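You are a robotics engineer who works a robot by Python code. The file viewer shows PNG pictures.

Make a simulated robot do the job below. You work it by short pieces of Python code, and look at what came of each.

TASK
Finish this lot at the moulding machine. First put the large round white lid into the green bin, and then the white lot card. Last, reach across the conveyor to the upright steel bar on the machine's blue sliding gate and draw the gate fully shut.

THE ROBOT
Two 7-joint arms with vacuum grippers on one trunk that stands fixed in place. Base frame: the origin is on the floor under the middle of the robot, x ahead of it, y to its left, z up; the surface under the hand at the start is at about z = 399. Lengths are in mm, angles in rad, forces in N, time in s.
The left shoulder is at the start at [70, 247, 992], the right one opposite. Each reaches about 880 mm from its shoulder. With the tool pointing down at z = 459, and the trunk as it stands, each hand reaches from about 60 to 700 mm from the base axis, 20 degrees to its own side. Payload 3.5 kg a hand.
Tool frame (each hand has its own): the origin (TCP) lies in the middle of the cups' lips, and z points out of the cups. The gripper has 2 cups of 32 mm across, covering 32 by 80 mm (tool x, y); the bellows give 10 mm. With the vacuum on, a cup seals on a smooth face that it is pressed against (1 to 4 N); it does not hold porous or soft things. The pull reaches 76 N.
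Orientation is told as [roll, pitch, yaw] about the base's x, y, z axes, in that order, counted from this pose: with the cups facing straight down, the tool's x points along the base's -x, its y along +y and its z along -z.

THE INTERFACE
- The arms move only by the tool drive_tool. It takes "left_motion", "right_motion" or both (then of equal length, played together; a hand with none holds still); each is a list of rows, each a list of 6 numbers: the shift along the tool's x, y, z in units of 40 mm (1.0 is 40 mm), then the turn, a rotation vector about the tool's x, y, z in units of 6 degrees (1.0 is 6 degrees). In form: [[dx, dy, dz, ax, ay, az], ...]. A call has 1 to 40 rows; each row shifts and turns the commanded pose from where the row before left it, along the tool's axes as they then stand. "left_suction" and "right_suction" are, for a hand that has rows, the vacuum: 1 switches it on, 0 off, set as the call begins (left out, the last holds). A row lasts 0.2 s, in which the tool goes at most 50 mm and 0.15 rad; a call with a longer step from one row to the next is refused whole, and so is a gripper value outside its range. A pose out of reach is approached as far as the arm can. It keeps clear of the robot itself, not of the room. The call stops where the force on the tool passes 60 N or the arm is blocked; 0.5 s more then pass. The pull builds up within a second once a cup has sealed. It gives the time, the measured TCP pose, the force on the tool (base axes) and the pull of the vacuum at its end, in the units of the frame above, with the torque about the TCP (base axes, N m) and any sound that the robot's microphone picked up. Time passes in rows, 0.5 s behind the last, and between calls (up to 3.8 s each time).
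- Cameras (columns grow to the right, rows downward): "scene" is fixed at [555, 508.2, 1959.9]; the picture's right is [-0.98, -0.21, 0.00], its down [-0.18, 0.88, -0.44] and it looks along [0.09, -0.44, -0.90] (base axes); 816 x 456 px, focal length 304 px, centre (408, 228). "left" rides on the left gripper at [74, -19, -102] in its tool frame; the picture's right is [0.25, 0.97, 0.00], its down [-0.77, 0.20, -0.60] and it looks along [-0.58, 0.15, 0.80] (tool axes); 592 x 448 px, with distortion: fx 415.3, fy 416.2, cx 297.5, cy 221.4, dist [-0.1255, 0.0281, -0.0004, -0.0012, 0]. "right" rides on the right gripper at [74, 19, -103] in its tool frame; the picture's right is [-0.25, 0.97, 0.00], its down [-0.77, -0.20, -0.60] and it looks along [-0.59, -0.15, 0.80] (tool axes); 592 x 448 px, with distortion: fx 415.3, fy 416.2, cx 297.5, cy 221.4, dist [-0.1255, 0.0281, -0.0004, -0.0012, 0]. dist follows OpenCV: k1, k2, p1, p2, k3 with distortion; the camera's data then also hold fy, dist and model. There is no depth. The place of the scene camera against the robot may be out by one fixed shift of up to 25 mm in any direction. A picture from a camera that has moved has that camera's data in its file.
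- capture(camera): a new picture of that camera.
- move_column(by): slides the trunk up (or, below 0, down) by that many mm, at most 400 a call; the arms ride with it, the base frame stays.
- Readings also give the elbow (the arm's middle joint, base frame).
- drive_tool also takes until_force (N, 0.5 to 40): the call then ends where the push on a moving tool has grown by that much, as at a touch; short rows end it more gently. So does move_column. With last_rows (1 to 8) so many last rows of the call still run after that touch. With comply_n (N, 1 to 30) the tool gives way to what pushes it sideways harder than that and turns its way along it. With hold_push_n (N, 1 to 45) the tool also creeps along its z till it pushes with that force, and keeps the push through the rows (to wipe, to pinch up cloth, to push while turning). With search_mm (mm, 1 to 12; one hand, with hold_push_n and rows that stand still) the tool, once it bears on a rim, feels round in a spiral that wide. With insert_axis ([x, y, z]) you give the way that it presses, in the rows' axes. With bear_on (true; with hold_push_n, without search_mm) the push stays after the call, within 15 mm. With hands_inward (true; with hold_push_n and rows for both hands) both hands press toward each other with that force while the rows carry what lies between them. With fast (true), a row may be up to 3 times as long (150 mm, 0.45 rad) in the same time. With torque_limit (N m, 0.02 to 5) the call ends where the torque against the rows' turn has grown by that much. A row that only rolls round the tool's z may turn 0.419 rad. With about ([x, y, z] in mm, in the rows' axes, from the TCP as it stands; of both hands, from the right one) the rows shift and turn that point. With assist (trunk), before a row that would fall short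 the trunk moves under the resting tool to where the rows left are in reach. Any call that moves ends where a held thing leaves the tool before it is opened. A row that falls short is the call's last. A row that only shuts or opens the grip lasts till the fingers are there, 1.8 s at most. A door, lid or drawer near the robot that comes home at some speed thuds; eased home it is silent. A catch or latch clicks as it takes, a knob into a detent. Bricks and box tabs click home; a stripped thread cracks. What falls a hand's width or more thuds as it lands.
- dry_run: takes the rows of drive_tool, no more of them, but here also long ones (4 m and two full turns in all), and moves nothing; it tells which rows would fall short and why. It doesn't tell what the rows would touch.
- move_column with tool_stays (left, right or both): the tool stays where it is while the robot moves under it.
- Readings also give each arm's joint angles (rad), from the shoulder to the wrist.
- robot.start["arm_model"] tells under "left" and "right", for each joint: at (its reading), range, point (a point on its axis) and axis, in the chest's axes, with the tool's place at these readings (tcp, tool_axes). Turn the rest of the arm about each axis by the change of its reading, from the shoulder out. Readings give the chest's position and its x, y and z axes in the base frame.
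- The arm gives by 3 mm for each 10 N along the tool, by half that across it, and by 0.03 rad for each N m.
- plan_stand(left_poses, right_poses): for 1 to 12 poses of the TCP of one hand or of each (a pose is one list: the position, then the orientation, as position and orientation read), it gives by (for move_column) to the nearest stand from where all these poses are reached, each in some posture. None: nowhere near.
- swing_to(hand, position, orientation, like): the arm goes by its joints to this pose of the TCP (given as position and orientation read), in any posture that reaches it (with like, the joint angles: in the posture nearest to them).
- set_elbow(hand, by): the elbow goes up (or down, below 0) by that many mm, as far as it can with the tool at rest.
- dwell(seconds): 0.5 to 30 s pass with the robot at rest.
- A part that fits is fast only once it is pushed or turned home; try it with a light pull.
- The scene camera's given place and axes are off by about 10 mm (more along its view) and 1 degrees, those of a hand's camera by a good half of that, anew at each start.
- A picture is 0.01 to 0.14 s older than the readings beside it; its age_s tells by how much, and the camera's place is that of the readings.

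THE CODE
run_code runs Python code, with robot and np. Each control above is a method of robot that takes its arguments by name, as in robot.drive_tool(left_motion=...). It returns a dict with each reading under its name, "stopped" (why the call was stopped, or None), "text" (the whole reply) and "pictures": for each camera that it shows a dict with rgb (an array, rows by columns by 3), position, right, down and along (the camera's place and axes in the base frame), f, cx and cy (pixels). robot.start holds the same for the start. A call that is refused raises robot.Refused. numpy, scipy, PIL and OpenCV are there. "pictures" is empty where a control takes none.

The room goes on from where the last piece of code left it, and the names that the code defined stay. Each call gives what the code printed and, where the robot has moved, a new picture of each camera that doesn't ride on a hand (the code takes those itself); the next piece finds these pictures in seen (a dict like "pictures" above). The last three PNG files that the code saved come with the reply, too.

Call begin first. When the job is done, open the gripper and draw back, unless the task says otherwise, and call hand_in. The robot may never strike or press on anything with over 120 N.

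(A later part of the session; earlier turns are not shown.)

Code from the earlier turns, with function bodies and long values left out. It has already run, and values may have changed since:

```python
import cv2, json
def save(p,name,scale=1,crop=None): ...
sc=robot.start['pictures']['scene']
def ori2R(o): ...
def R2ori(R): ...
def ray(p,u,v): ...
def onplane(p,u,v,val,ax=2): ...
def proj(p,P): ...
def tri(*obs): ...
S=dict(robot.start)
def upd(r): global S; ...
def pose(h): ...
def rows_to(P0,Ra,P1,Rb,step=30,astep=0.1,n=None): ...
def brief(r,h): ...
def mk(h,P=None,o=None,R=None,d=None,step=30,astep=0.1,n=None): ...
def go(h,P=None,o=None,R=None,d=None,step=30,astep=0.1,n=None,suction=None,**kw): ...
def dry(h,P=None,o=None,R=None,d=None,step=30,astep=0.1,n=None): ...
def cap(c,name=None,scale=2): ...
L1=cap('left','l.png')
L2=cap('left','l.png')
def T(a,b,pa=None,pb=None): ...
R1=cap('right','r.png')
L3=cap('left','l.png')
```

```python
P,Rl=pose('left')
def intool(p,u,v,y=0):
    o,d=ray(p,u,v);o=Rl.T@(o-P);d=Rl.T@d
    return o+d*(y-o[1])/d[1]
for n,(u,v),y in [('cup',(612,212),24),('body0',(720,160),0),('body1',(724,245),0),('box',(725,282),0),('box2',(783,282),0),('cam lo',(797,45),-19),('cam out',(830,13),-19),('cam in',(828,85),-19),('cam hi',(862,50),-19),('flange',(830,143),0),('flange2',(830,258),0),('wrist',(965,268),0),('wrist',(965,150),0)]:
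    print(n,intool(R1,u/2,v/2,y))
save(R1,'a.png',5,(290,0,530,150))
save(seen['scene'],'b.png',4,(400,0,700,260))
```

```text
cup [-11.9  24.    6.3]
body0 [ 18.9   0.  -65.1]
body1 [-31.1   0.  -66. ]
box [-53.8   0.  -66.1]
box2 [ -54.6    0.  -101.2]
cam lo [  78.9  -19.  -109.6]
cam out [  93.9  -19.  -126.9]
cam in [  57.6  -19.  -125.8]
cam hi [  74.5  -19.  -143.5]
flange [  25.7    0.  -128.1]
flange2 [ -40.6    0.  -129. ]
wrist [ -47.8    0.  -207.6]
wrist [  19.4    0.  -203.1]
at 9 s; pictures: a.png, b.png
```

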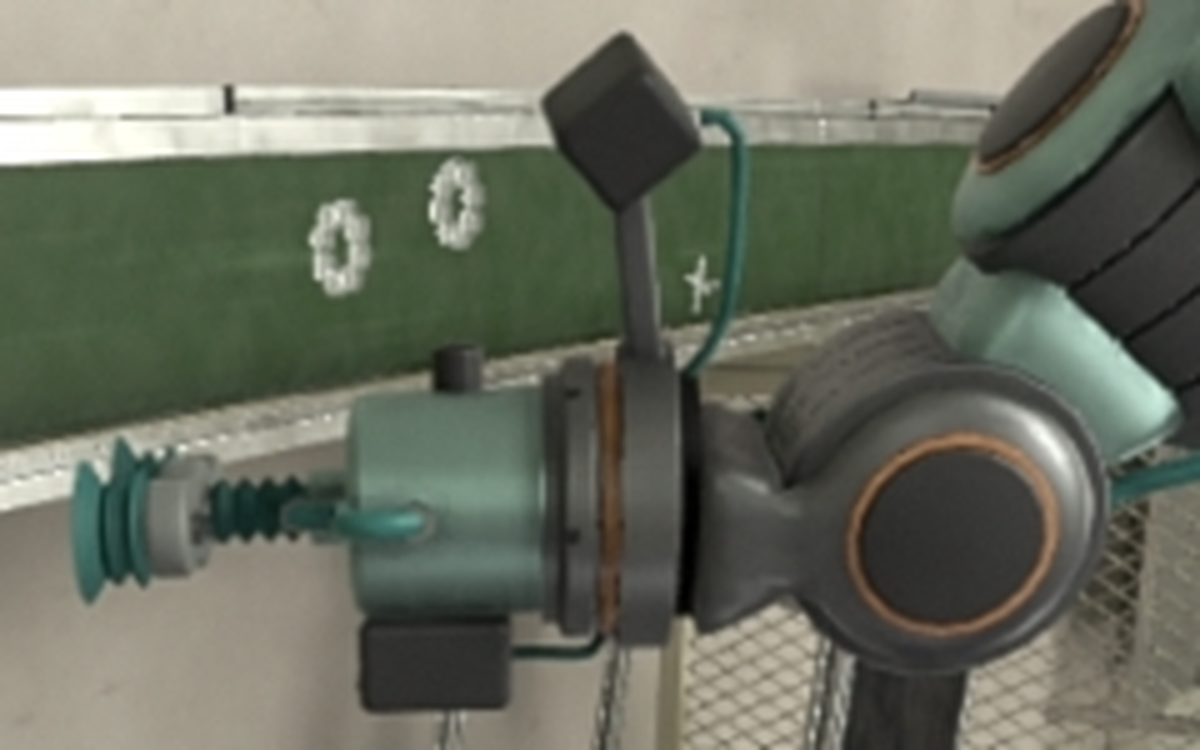

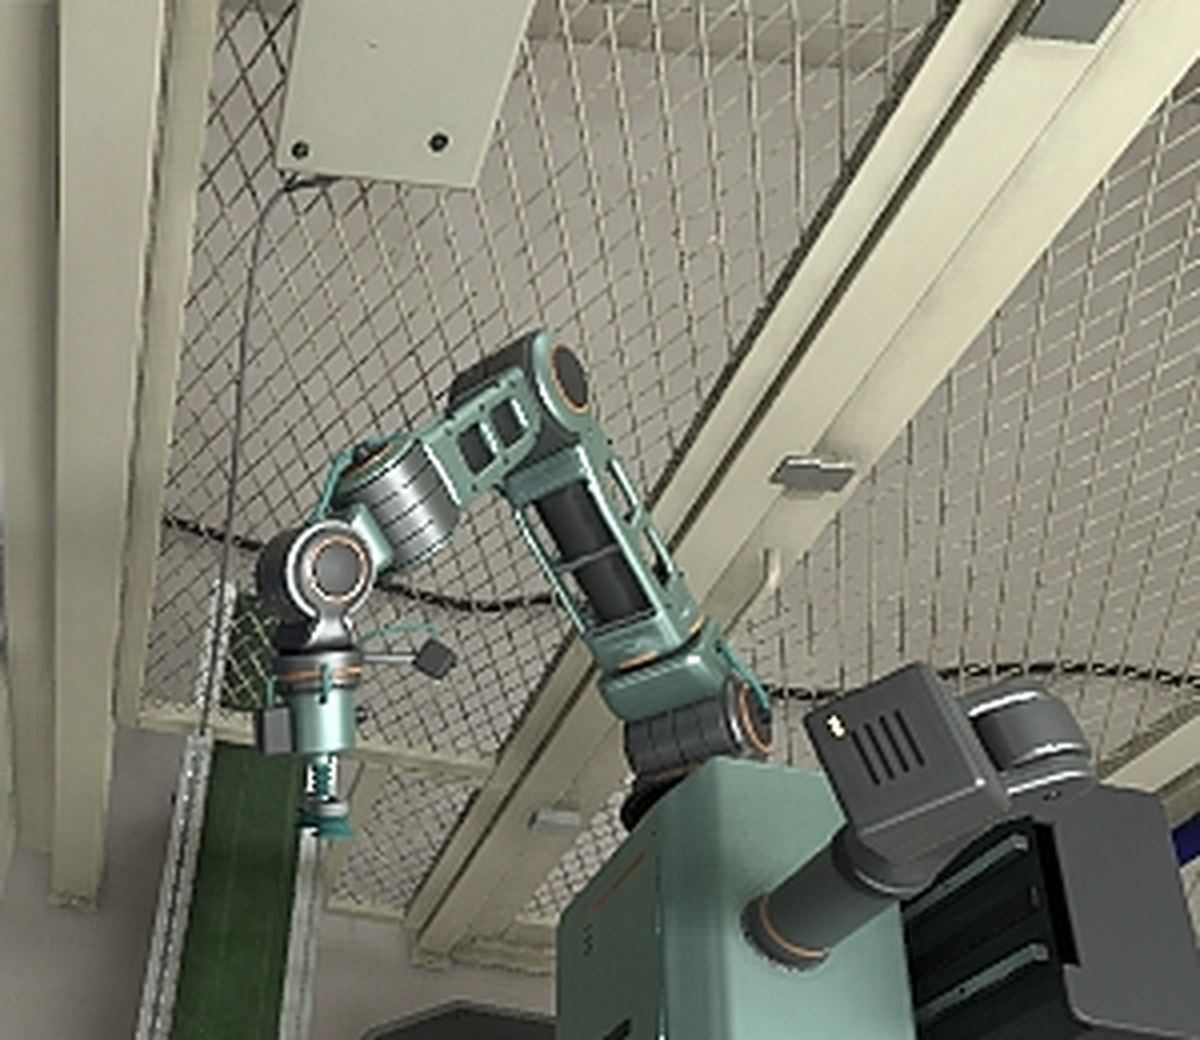

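```python
go('right',[458,23,1192],[0,0,0])
go('left',[400,480,950],[0,0.55,0])
L4=cap('left','l.png')
save(seen['scene'],'b.png',4,(400,300,700,456))
```

```text
right t 11.0 stop None P [458.2, 22.0, 1191.7] O [0.004, -0.001, 0.006] F [-0.2, 0.5, -0.1] M [-0.01, 0.03, -0.01] pull 0.0 elb [183.4, -131.9, 1316.0] chest 991.6 q [2.883, -0.281, 0.59, 1.091, 0.661, -1.703, -0.019]
   > right joints allow a turn about the tool's z of: [0.175, -4.887]
left t 13.0 stop None P [399.7, 479.8, 952.2] O [-0.007, 0.558, -0.001] F [0.5, 0.4, 0.7] M [-0.01, 0.0, -0.02] pull 0.0 elb [298.9, 267.2, 1266.9] chest 991.6 q [2.512, -0.003, -0.78, 1.682, -0.356, -1.401, -0.428]
   > left joints allow a turn about the tool's z of: [3.142, -4.538]
at 13 s; pictures: scene, l.png, b.png
```

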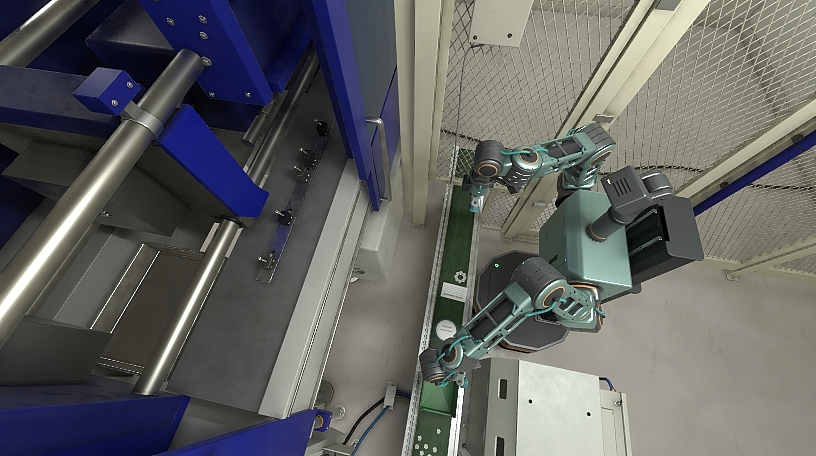

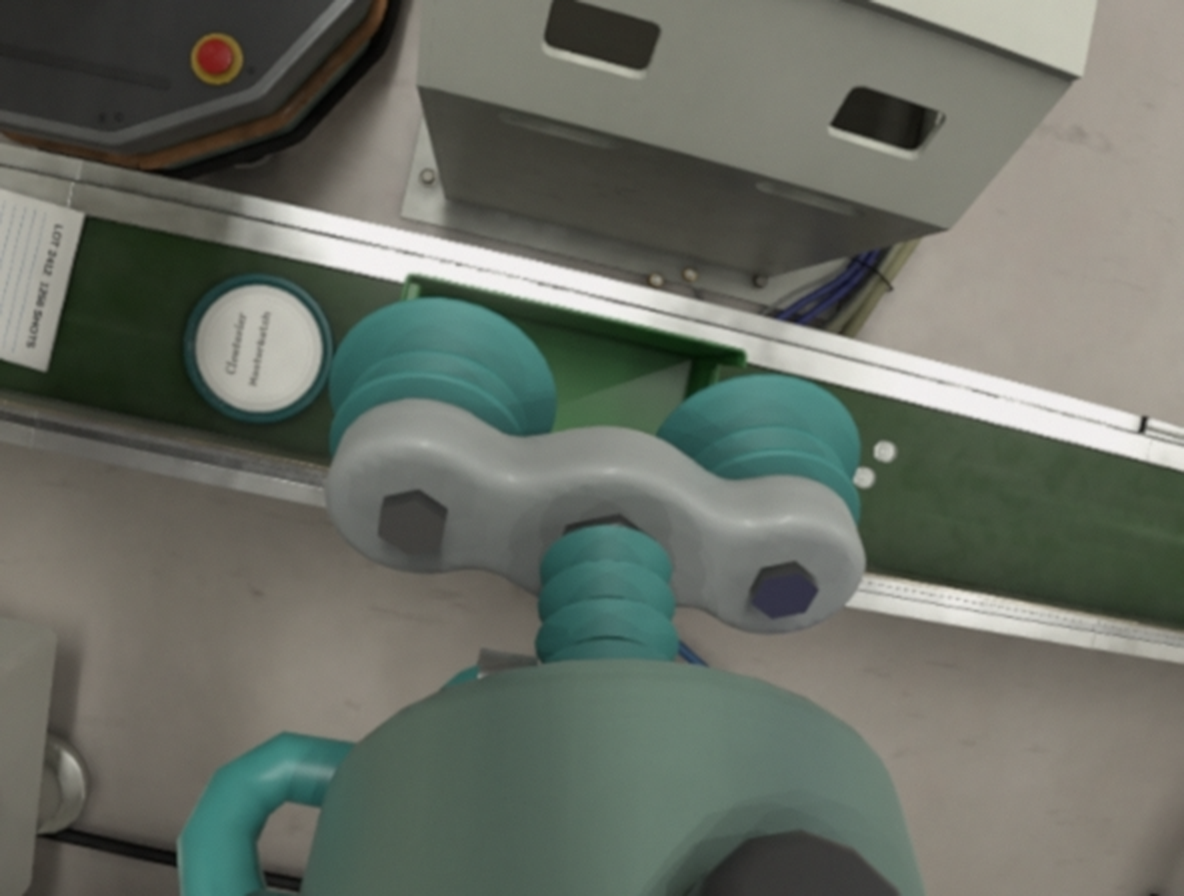

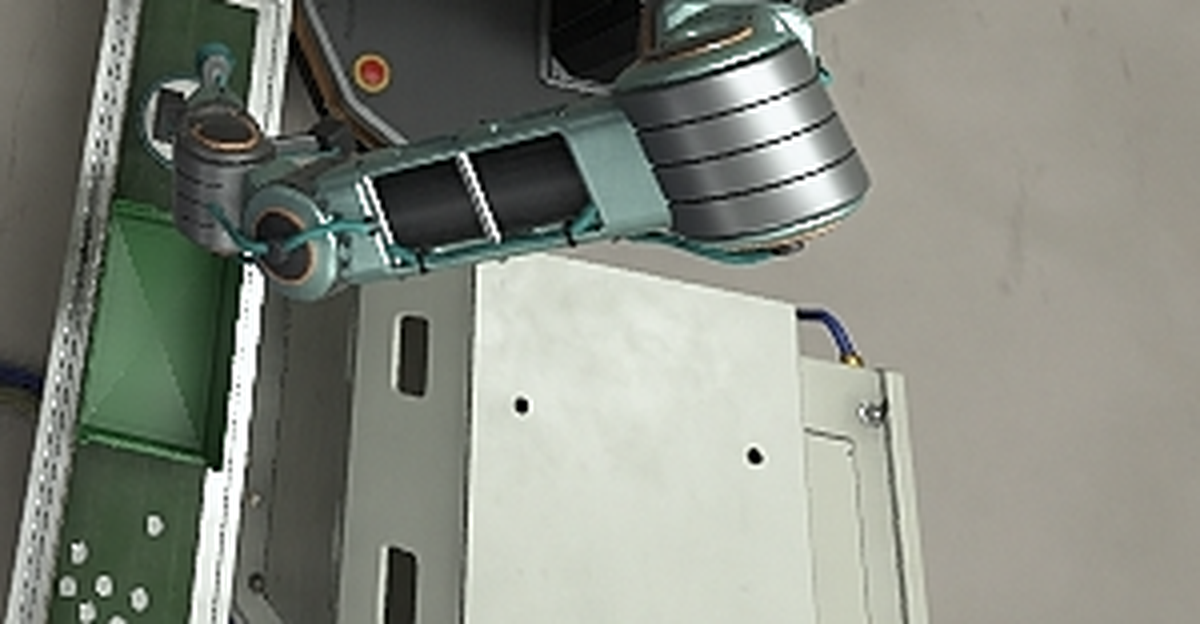

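```python
sc=seen['scene']
print('cab far corner',T((1100,80),(948,229),L1,L4))
print('cab near corner',tri((sc,490,359),(L4,418/2,86/2)))
print('lid',tri((L1,213,86.5),(L2,347.5,127.5),(L4,258/2,348/2),(R1,191/2,175/2)))
print('binA',tri((L1,597/2,118/2),(L2,515,100),(L4,410/2,278/2)))
print('binD',tri((L1,900/2,203/2),(L4,745/2,355/2),(R1,525/2,68/2)))
print('binC',tri((L1,842/2,385/2),(R1,537/2,196/2)))
print('binB',tri((L1,548/2,319/2),(L2,922/2,493/2),(L3,1016/2,262/2),(R1,373/2,234/2)))
for z in (500,600,700): print(onplane(sc,519,365,z),onplane(L4,1080/2,78/2,z))
dry('left',[423,285,560],[0,0,0])
```

```text
cab far corner (array([207.1, 804.4, 445.9]), array([0.5, 0.5]))
cab near corner (array([153.5, 335.1, 242.8]), array([6.6, 6.6]))
lid (array([424.6, 285.9, 414.3]), array([2. , 2.9, 1.3, 5.3]))
binA (array([352.7, 402.2, 523.4]), array([0.6, 1.5, 0.9]))
binD (array([356. , 627.1, 537.5]), array([3.3, 2.8, 4.3]))
binC (array([495.9, 627.7, 537.1]), array([4., 4.]))
binB (array([497.7, 402.9, 527.8]), array([3. , 2.7, 2.5, 6.6]))
[ 90.5 354.6 500. ] [ 77.7 860.5 500. ]
[122.3 365.2 600. ] [132.2 791.4 600. ]
[154.1 375.7 700. ] [186.6 722.4 700. ]
every row is in reach
at 13 s; pictures: scene
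```

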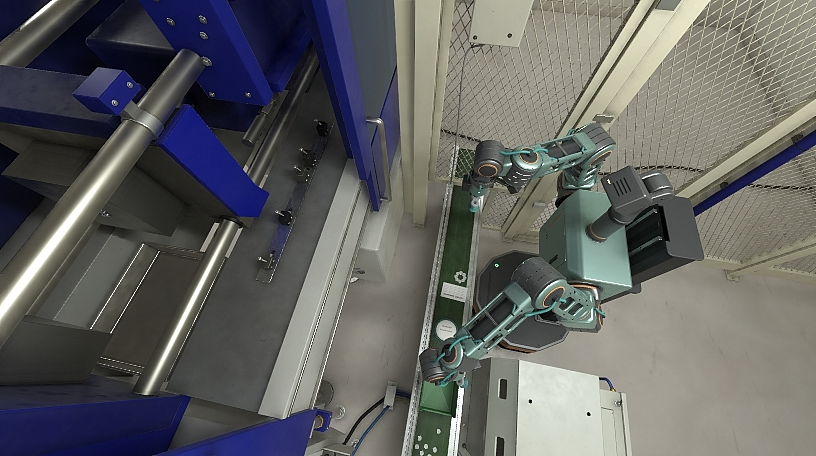

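```python
go('left',[423,285,640],[0,0,0])
go('left',[423,285,520],[0,0,0],step=20)
L5=cap('left','l.png')
print(proj(L5,[423,285,410])*2)
```

```text
left t 16.0 stop None P [422.9, 285.5, 636.3] O [0.008, -0.004, 0.0] F [0.0, 0.5, -1.0] M [-0.03, -0.02, 0.01] pull 0.1 elb [389.8, 206.8, 1150.1] chest 991.5 q [2.114, -0.134, -0.269, 2.126, -0.291, -0.009, -0.026]
   > left joints allow a turn about the tool's z of: [2.967, -3.142]
left t 17.6 stop None P [424.4, 287.2, 520.1] O [-0.003, -0.003, -0.001] F [0.0, 0.6, 0.3] M [-0.02, -0.03, 0.01] pull 0.0 elb [426.2, 226.8, 1038.1] chest 991.5 q [1.785, -0.082, -0.234, 1.894, -0.25, 0.103, 0.002]
   > left joints allow a turn about the tool's z of: [3.142, -3.316]
[593.8 177.1]
at 18 s; pictures: scene, l.png
```

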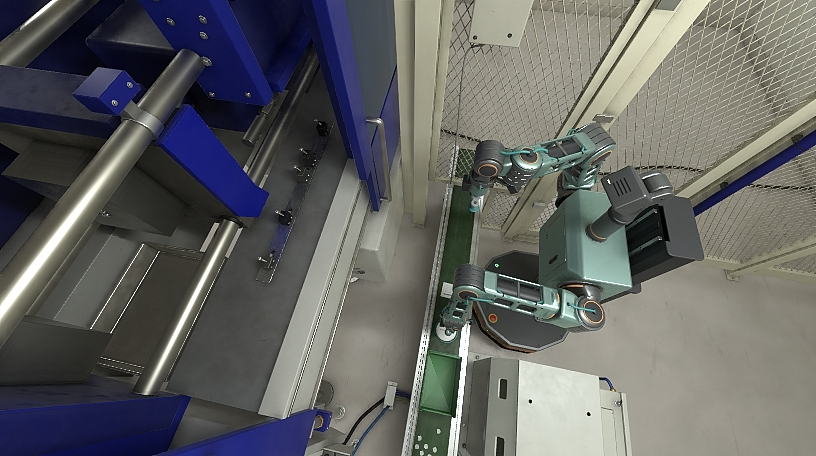

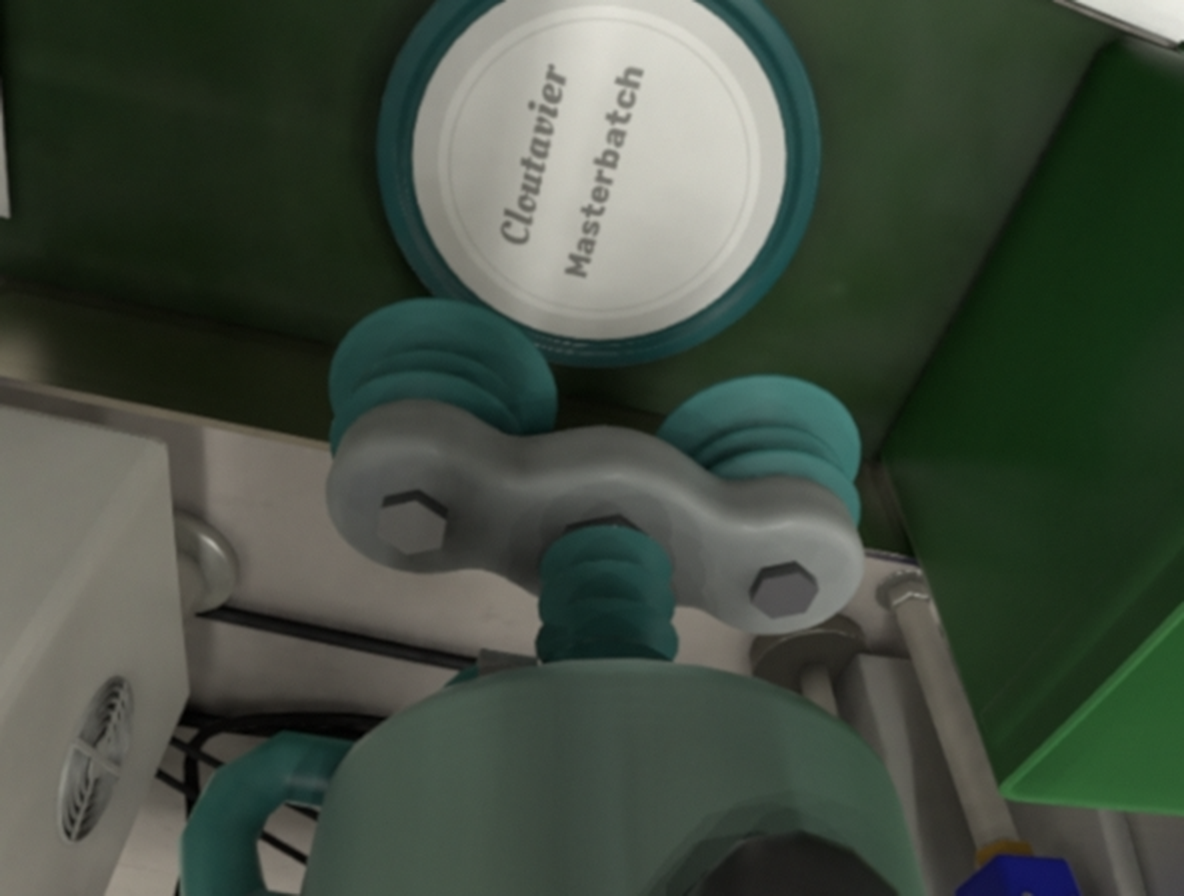

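```python
def whiteblob(p,seed,th=130):
    g=np.asarray(p['rgb']).astype(int).min(2)
    m=(g>th).astype(np.uint8)
    m=cv2.morphologyEx(m,cv2.MORPH_CLOSE,np.ones((3,3),np.uint8))
    cs,_=cv2.findContours(m,cv2.RETR_EXTERNAL,cv2.CHAIN_APPROX_NONE)
    for c in cs:
        if cv2.pointPolygonTest(c,tuple(map(float,seed)),False)>=0:
            c=c[:,0,:]; return c[(c[:,1]>1)&(c[:,0]>1)&(c[:,0]<590)]
def circ(p,c,z):
    X=np.array([onplane(p,u,v,z)[:2] for u,v in c])
    s=np.linalg.lstsq(np.c_[2*X,np.ones(len(X))],(X**2).sum(1),rcond=None)[0]
    r=np.sqrt(s[2]+s[0]**2+s[1]**2)
    return np.array([s[0],s[1],r,np.std(np.linalg.norm(X-s[:2],axis=1))])
for z in (400,405,410,415):
    print(z,[circ(p,whiteblob(p,sd,100),z) for p,sd in ((L1,(213,86)),(L2,(347,127)),(L5,(330,80)))])
print(T((575,275),(686,304),L5,L2),T((632,72),(710,210),L5,L2))
print([onplane(L5,u/2,v/2,408) for u,v in ((377,155),(821,150),(600,367))])
print('bin corner',tri((L1,548/2,319/2),(L2,922/2,493/2),(L5,1000/2,797/2)))
```

```text
400 [array([424.9, 283. ,  49.5,   0.5]), array([424.4, 287.8,  49.9,   0.3]), array([425.7, 287.1,  50.8,   0.2])]
405 [array([424.6, 283.6,  49.1,   0.5]), array([424. , 286.6,  49.4,   0.3]), array([424. , 286.6,  49.6,   0.2])]
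410 [array([424.3, 284.1,  48.8,   0.5]), array([423.5, 285.5,  48.9,   0.3]), array([422.3, 286.2,  48.5,   0.2])]
415 [array([423.9, 284.7,  48.5,   0.5]), array([423.1, 284.4,  48.4,   0.3]), array([420.6, 285.8,  47.3,   0.2])]
(array([449.9, 286.8, 413.9]), array([0.3, 0.3])) (array([396.3, 288.2, 403.1]), array([0.2, 0.2]))
[array([431.7, 228.5, 408. ]), array([400.9, 340.6, 408. ]), array([480.4, 301.7, 408. ])]
bin corner (array([495.4, 400.7, 528. ]), array([0.2, 0.2, 0. ]))
at 18 s; pictures: none, as the robot has not moved
```

```python
go('left',[423,286,430],[0,0,0],step=15)
go('left',[423,286,396],[0,0,0],step=2,until_force=3)
L6=cap('left','l.png')
```

```text
left t 19.4 stop None P [422.9, 286.8, 431.1] O [-0.001, -0.002, -0.002] F [1.3, -0.1, -1.1] M [0.01, 0.03, 0.0] pull 0.1 elb [425.8, 234.9, 948.9] chest 991.5 q [1.539, -0.052, -0.208, 1.651, -0.209, 0.112, 0.035]
   > left joints allow a turn about the tool's z of: [3.316, -3.665]
left t 23.0 stop stopped in row 16 (left hand): the force on the tool changed by as much as was asked; the commanded pose now lies on the row's line, as far along as the tool got P [421.2, 284.9, 405.2] O [-0.003, -0.002, -0.002] F [0.3, 0.9, 3.3] M [-0.01, 0.01, 0.01] pull 0.1 elb [424.7, 236.0, 924.4] chest 991.5 q [1.47, -0.047, -0.199, 1.573, -0.197, 0.103, 0.044]
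   > left joints allow a turn about the tool's z of: [2.443, -3.84]
   > stopped in row 16 (left hand): the force on the tool changed by as much as was asked; the commanded pose now lies on the row's line, as far along as the tool got
at 23 s; pictures: scene, l.png
```

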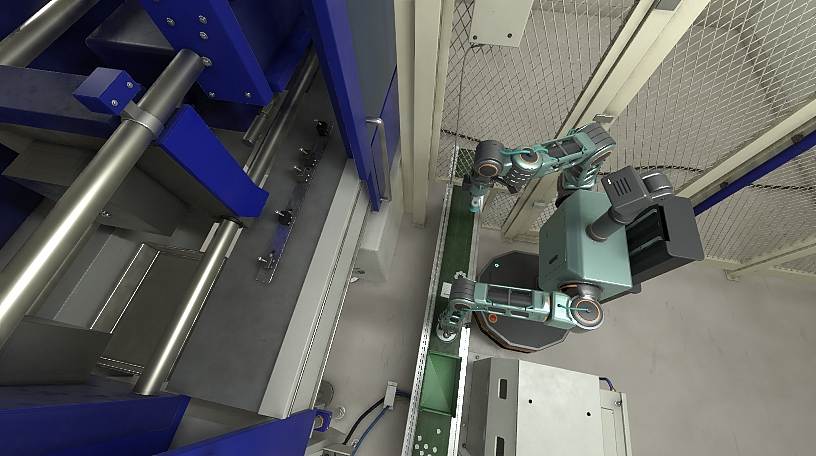

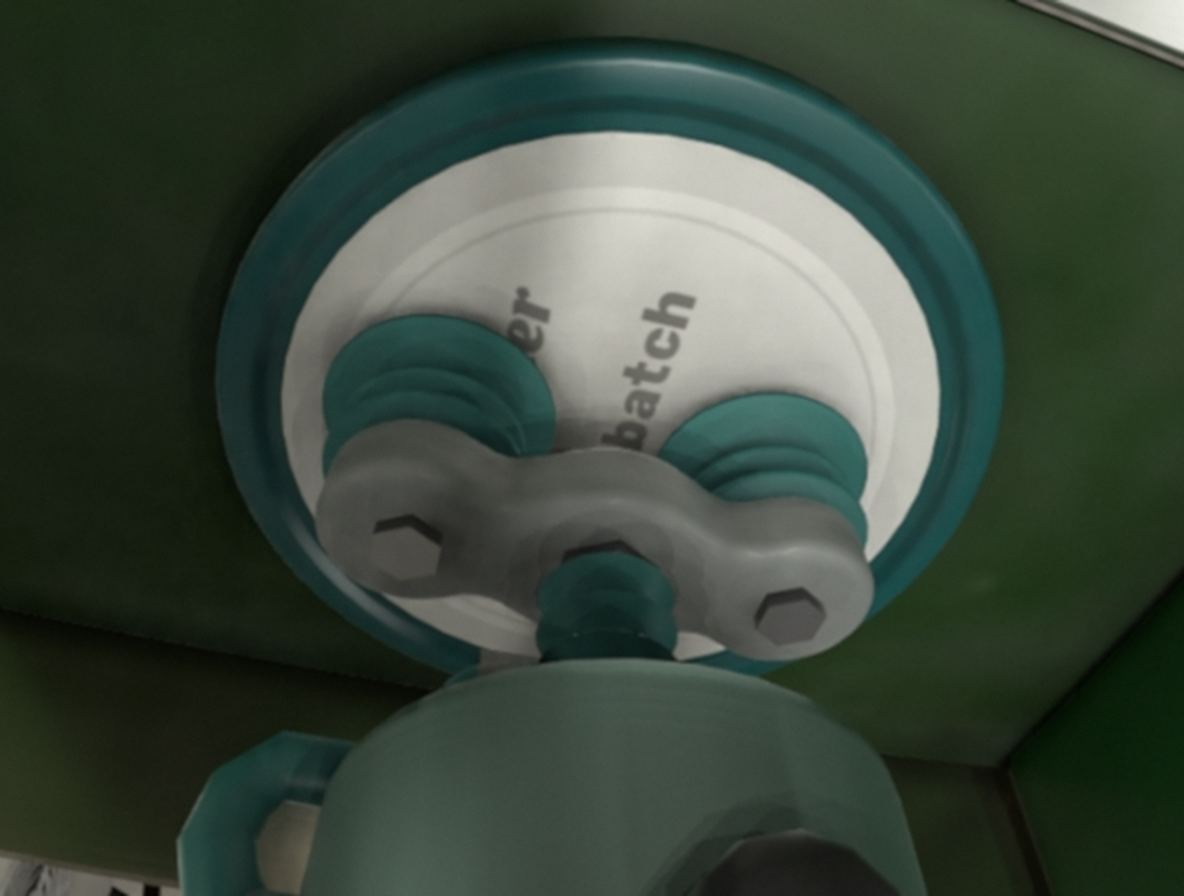

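```python
r=upd(robot.drive_tool(left_motion=[[0]*6]*5,left_suction=1));brief(r,'left')
if r['left_pull']>10:
    go('left',d=[0,0,40],step=8)
L7=cap('left','l.png')
```

```text
left t 24.3 stop None P [421.2, 284.8, 405.4] O [-0.003, -0.002, -0.002] F [-0.3, 0.7, 1.8] M [-0.03, 0.0, 0.02] pull 75.0 elb [422.3, 235.4, 927.8] chest 991.5 q [1.471, -0.047, -0.199, 1.573, -0.197, 0.103, 0.044]
   > left joints allow a turn about the tool's z of: [2.443, -3.84]
left t 25.8 stop None P [420.9, 284.9, 445.2] O [-0.004, 0.007, -0.003] F [-0.6, -0.6, 0.3] M [0.03, 0.0, -0.02] pull 75.8 elb [427.1, 234.3, 965.1] chest 991.5 q [1.581, -0.054, -0.206, 1.696, -0.211, 0.108, 0.026]
   > left joints allow a turn about the tool's z of: [3.316, -3.665]
at 26 s; pictures: scene, l.png
```

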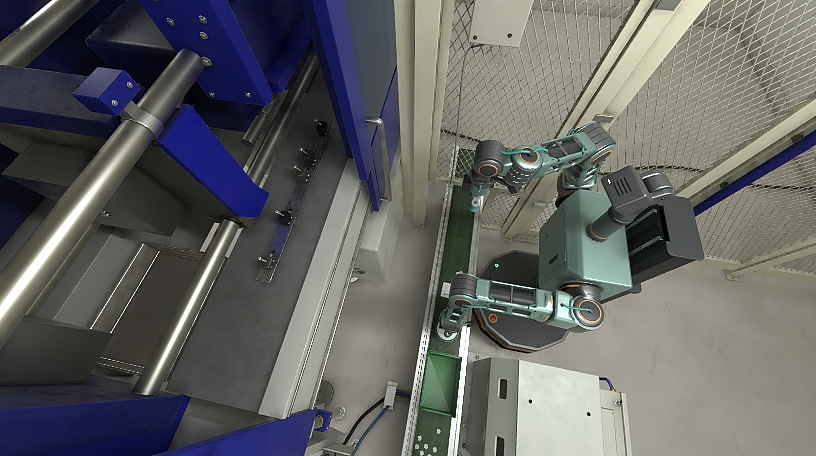

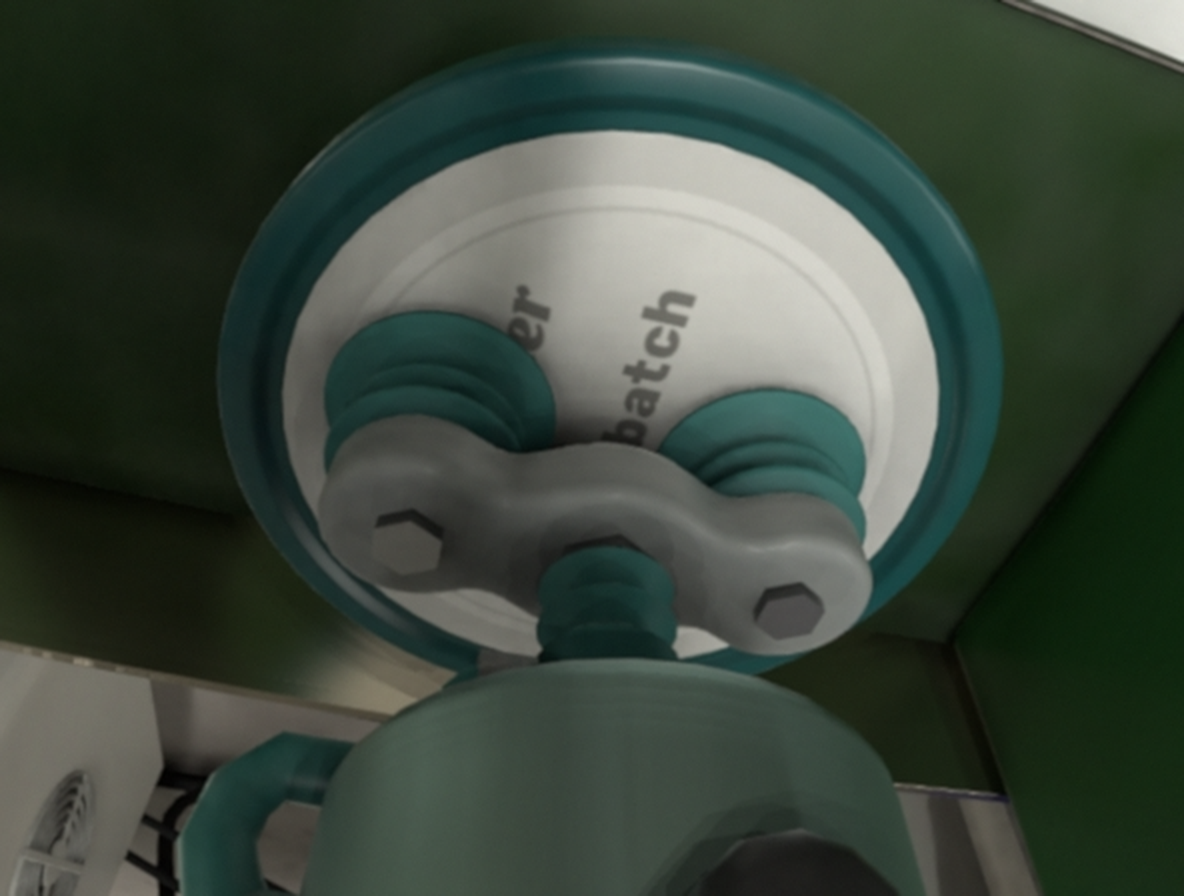

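```python
pts=np.array([(282,395),(330,262),(450,165),(615,131),(780,172),(890,268),(940,410),(900,520),(450,640)])/2
print(circ(L6,pts,409))
go('left',[422,285,610],[0,0,0],step=20)
dry('left',[424,500,610],[0,0,-np.pi/2])
go('left',[424,500,610],[0,0,-np.pi/2])
L8=cap('left','l.png')
```

```text
[423.5 286.7  49.3   0.4]
left t 28.0 stop None P [424.4, 286.6, 610.4] O [0.005, 0.001, 0.007] F [-0.3, -0.2, -1.0] M [-0.01, 0.0, -0.01] pull 75.1 elb [399.9, 218.0, 1127.9] chest 991.5 q [2.042, -0.096, -0.234, 2.075, -0.246, 0.014, -0.021]
   > left joints allow a turn about the tool's z of: [2.967, -3.142]
every row is in reach
left t 31.6 stop None P [424.4, 497.9, 607.4] O [0.004, -0.001, -1.573] F [1.1, 0.0, 0.2] M [-0.01, -0.02, 0.02] pull 75.2 elb [412.1, 330.9, 1075.2] chest 990.0 q [1.874, 0.176, -0.737, 1.787, -0.656, -0.126, -1.894]
   > left joints allow a turn about the tool's z of: [1.222, -5.411]
at 32 s; pictures: scene, l.png
```

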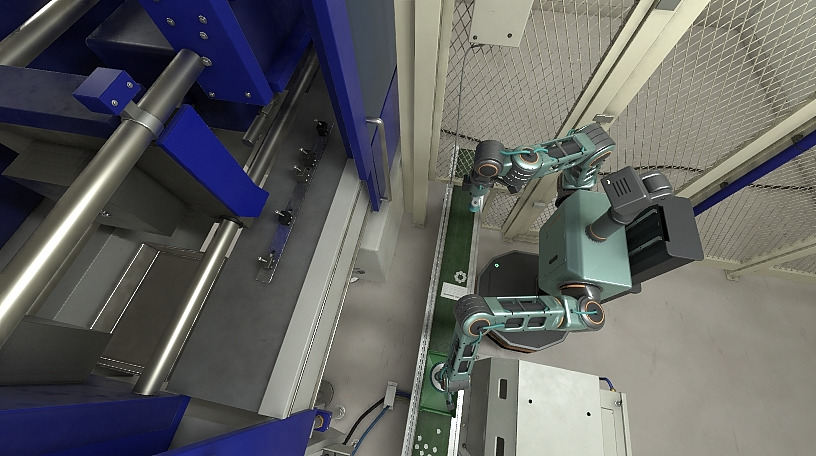

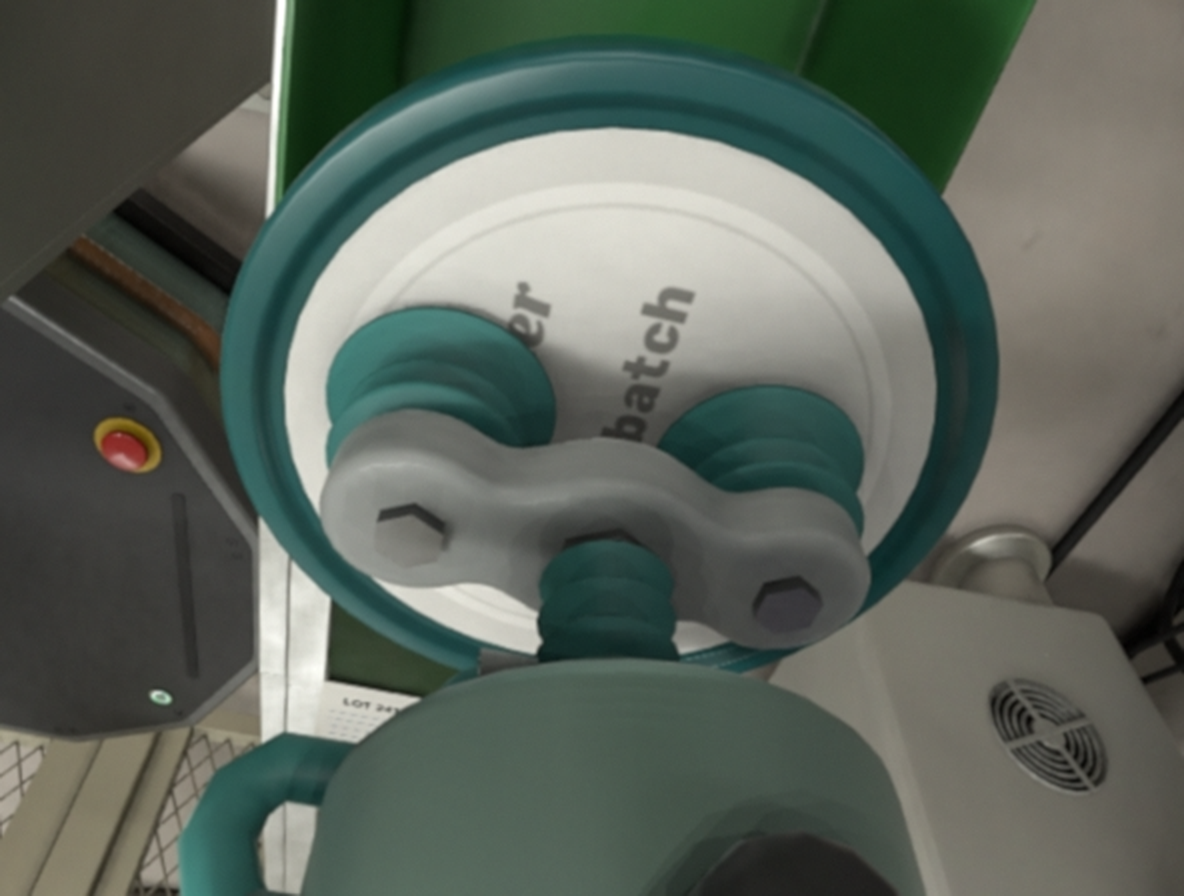

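```python
print([onplane(L8,u/2,v/2,528) for u,v in ((287,5),(276,200),(295,5),(1035,2),(945,190))])
print([onplane(L8,u/2,v/2,405) for u,v in ((408,5),(402,80),(826,5),(803,70))])
save(L8,'a.png',4,(110,0,560,130))
```

```text
[array([352.3, 529.6, 528. ]), array([352.3, 486.5, 528. ]), array([353.9, 530. , 528. ]), array([500.6, 570.3, 528. ]), array([500.9, 527.7, 528. ])]
[array([357. , 510.6, 405. ]), array([358.4, 485.1, 405. ]), array([494.4, 546.8, 405. ]), array([494.8, 524.2, 405. ])]
at 32 s; pictures: a.png
```

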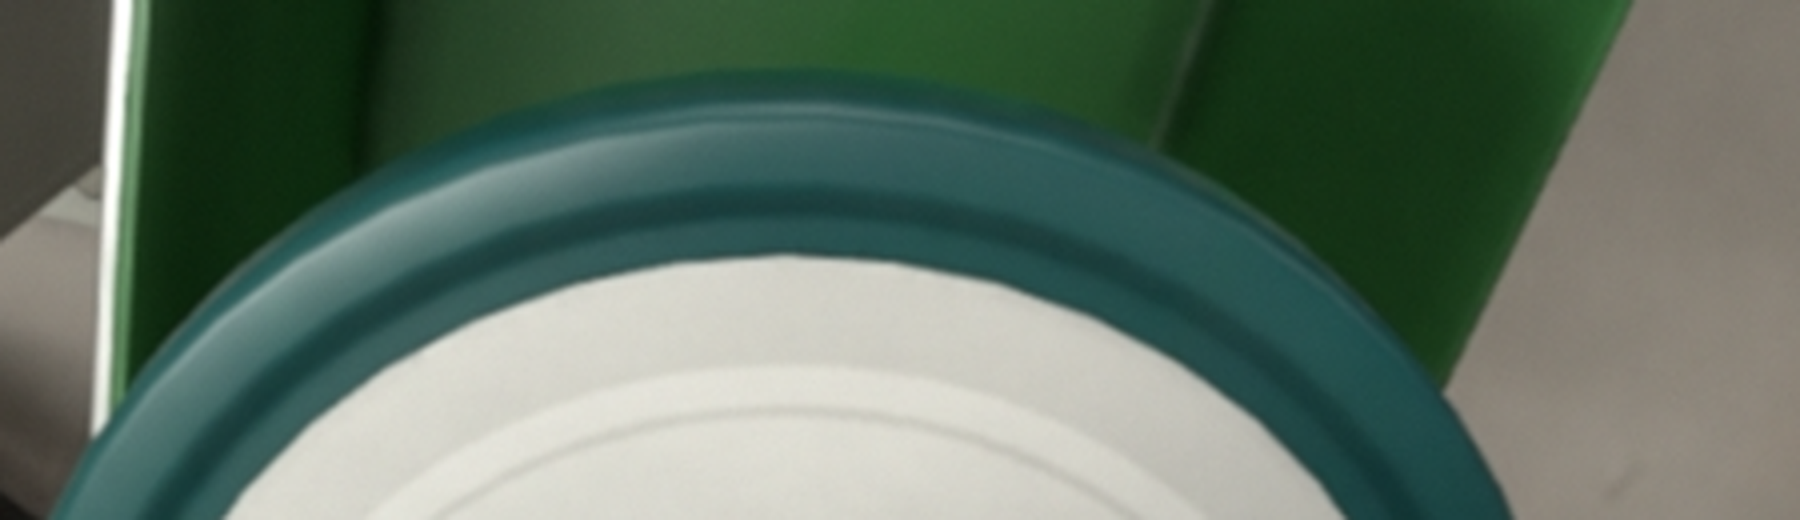

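```python
o90=[0,0,-np.pi/2]
go('left',[423.5,500,555],o90,step=15)
go('left',[423.5,500,480],o90,step=5,until_force=3)
L9=cap('left','l.png')
```

```text
left t 32.8 stop None P [423.2, 500.7, 555.7] O [0.004, -0.001, -1.571] F [0.4, 0.1, 0.4] M [0.02, 0.03, 0.03] pull 75.1 elb [415.2, 344.3, 1029.6] chest 990.0 q [1.752, 0.216, -0.672, 1.691, -0.627, -0.077, -1.861]
   > left joints allow a turn about the tool's z of: [1.396, -5.585]
left t 36.4 stop None P [422.2, 499.7, 481.4] O [-0.005, -0.003, -1.57] F [-0.2, 0.5, 0.5] M [-0.02, 0.0, -0.02] pull 75.1 elb [409.8, 353.9, 963.6] chest 990.0 q [1.564, 0.258, -0.578, 1.508, -0.583, -0.052, -1.794]
   > left joints allow a turn about the tool's z of: [1.745, -5.76]
at 36 s; pictures: scene, l.png
```

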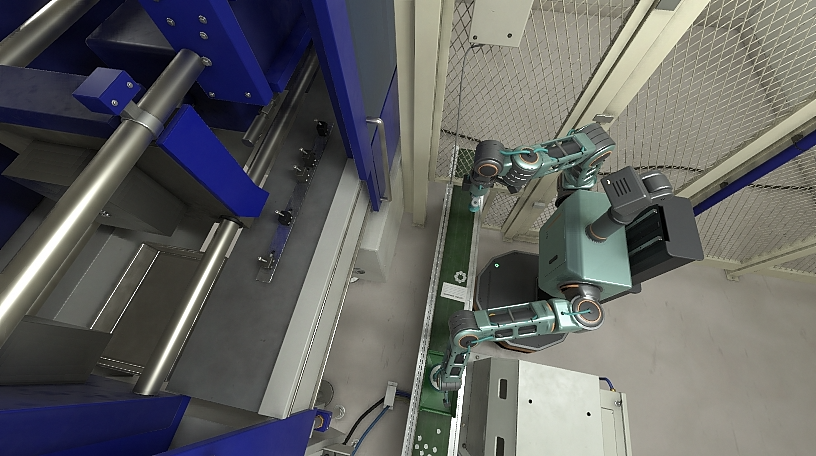

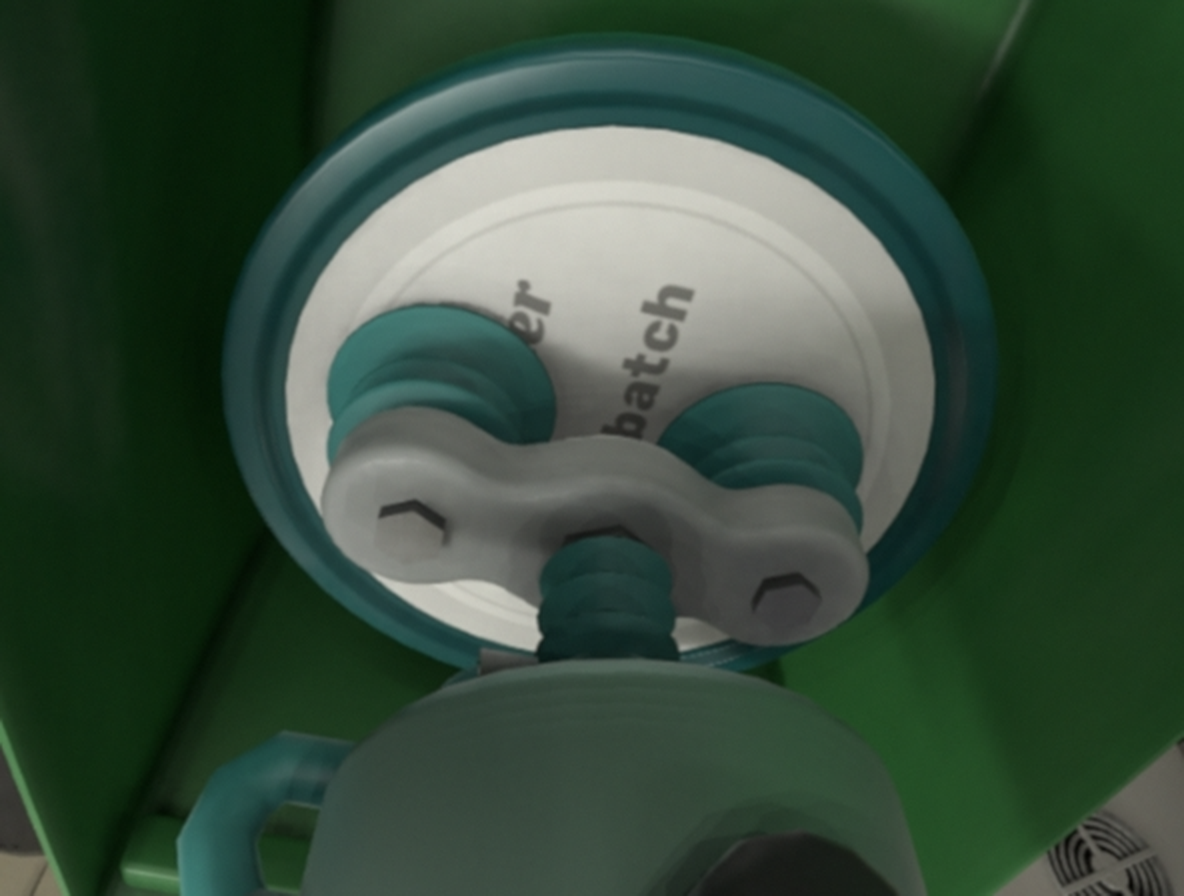

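```python
go('left',[423.5,500,430],o90,step=5,until_force=3)
if S['stopped'] is None:
    go('left',[423.5,500,402],o90,step=2,until_force=2.5)
L9=cap('left','l.png')
```

```text
left t 39.1 stop None P [423.0, 498.4, 428.3] O [0.001, 0.008, -1.572] F [0.1, -0.2, -0.7] M [-0.01, 0.01, -0.03] pull 75.4 elb [401.1, 359.3, 914.4] chest 990.0 q [1.424, 0.276, -0.511, 1.353, -0.541, -0.042, -1.737]
   > left joints allow a turn about the tool's z of: [2.618, -5.76]
left t 41.8 stop stopped in row 11 (left hand): the force on the tool changed by as much as was asked; the commanded pose now lies on the row's line, as far along as the tool got P [423.5, 499.4, 412.6] O [0.003, -0.001, -1.571] F [-0.3, 0.5, 0.0] M [0.01, 0.04, 0.0] pull 75.4 elb [395.0, 362.1, 896.1] chest 989.9 q [1.374, 0.291, -0.49, 1.29, -0.541, -0.051, -1.723]
   > left joints allow a turn about the tool's z of: [2.967, -5.934]
   > stopped in row 11 (left hand): the force on the tool changed by as much as was asked; the commanded pose now lies on the row's line, as far along as the tool got
at 42 s; pictures: scene, l.png
```

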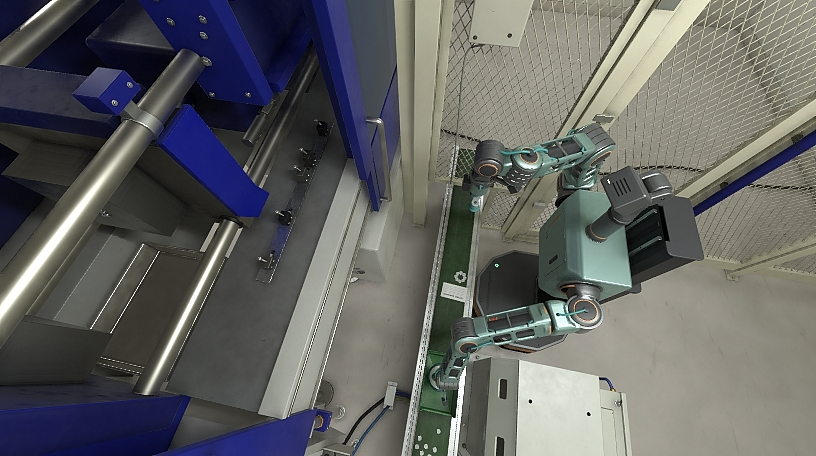

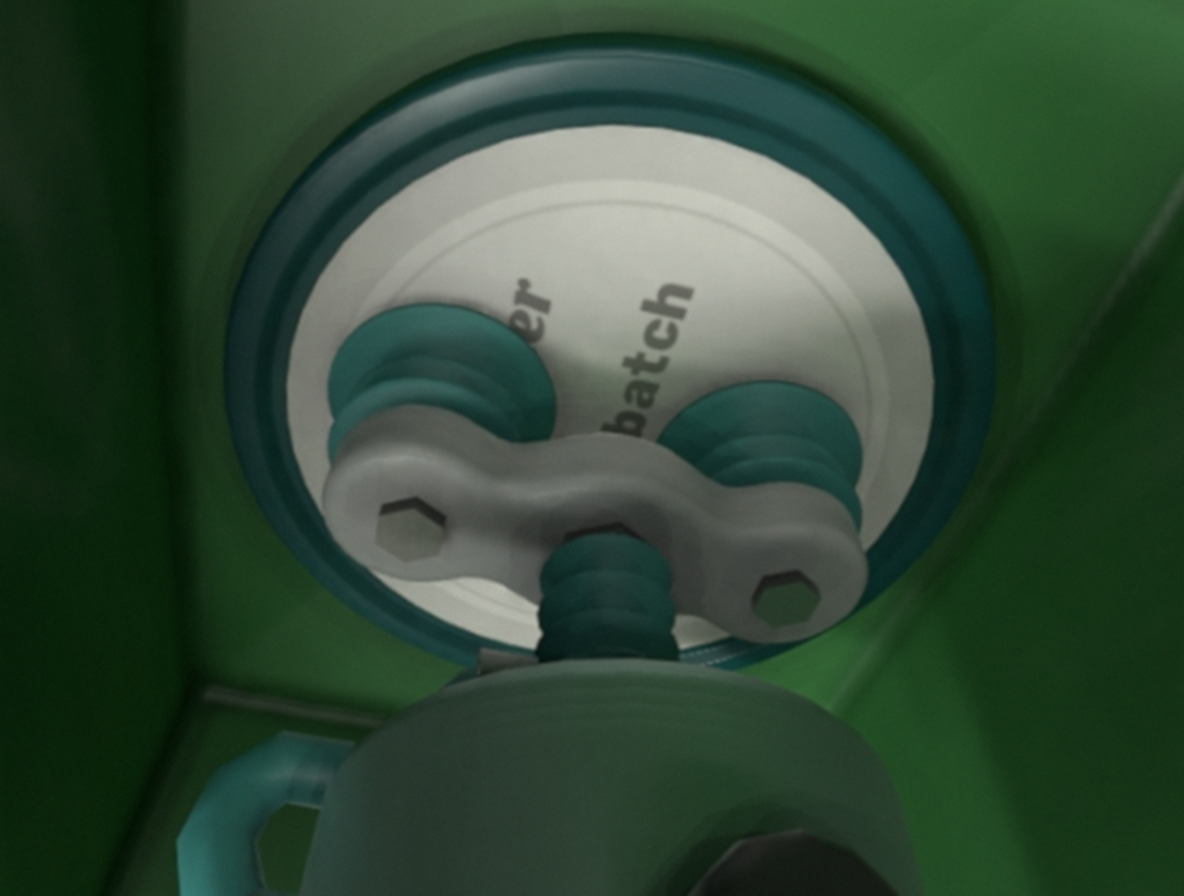

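```python
r=upd(robot.drive_tool(left_motion=[[0]*6]*5,left_suction=0));brief(r,'left')
go('left',[423.5,500,440],o90,step=5)
go('left',[423.5,500,620],o90,step=18)
L10=cap('left','l.png')
```

```text
left t 43.3 stop None P [423.6, 499.5, 412.7] O [0.003, -0.001, -1.571] F [0.0, -0.7, 1.2] M [0.0, 0.01, 0.01] pull 0.0 elb [396.3, 363.5, 900.1] chest 990.0 q [1.375, 0.291, -0.492, 1.292, -0.541, -0.051, -1.723]
   > left joints allow a turn about the tool's z of: [2.967, -5.934]
left t 44.9 stop None P [424.7, 501.9, 439.1] O [0.003, -0.001, -1.571] F [0.0, -0.1, 0.0] M [-0.01, -0.01, -0.02] pull 0.0 elb [402.2, 360.6, 922.0] chest 990.0 q [1.449, 0.279, -0.527, 1.375, -0.56, -0.045, -1.749]
   > left joints allow a turn about the tool's z of: [2.443, -5.76]
left t 47.5 stop None P [424.0, 501.4, 619.7] O [-0.005, -0.001, -1.572] F [0.3, 0.7, 0.0] M [-0.01, -0.02, 0.03] pull 0.2 elb [407.2, 328.3, 1081.5] chest 989.9 q [1.897, 0.169, -0.761, 1.794, -0.672, -0.152, -1.895]
   > left joints allow a turn about the tool's z of: [1.222, -5.411]
at 47 s; pictures: scene, l.png
```

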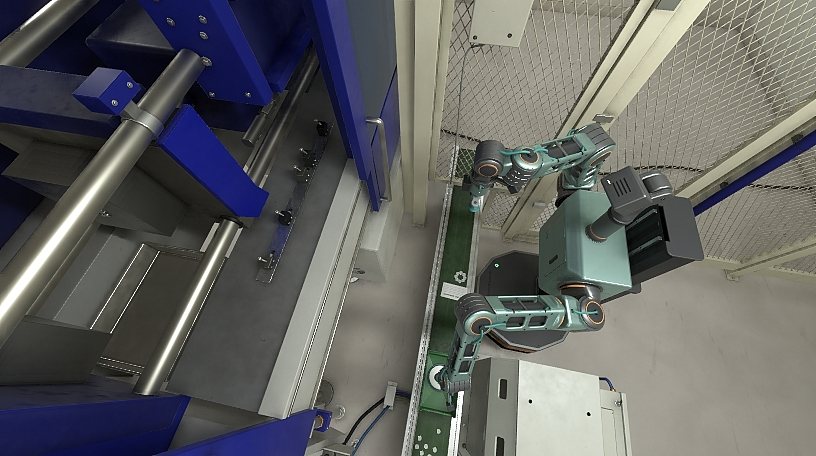

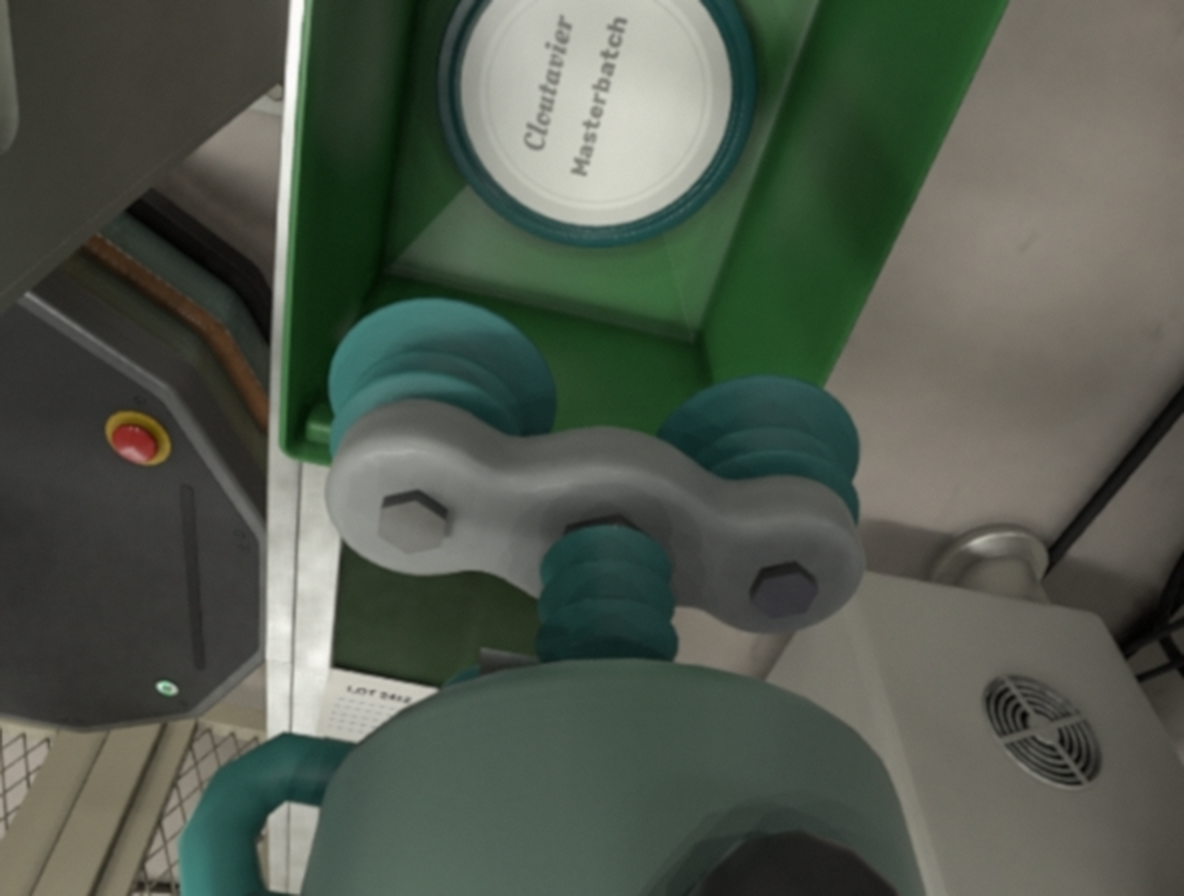

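```python
go('left',[412,70,620],o90)
C1=cap('left','a.png')
go('left',[412,60,530],o90,step=20)
C2=cap('left','b.png')
```

```text
left t 51.0 stop None P [410.6, 67.0, 619.2] O [-0.005, 0.002, -1.572] F [0.1, -0.3, -1.3] M [0.0, -0.02, -0.01] pull 0.1 elb [386.4, 156.9, 1128.9] chest 988.5 q [2.066, -0.216, 0.45, 1.995, 0.297, -0.082, -1.189]
   > left joints allow a turn about the tool's z of: [1.222, -4.363]
left t 52.4 stop None P [413.0, 60.0, 530.5] O [0.001, 0.002, -1.57] F [-0.9, -0.3, -0.1] M [0.01, -0.01, 0.0] pull 0.1 elb [415.6, 163.2, 1036.0] chest 988.9 q [1.778, -0.192, 0.461, 1.81, 0.415, 0.017, -1.278]
   > left joints allow a turn about the tool's z of: [1.745, -4.712]
at 52 s; pictures: scene, a.png, b.png
```

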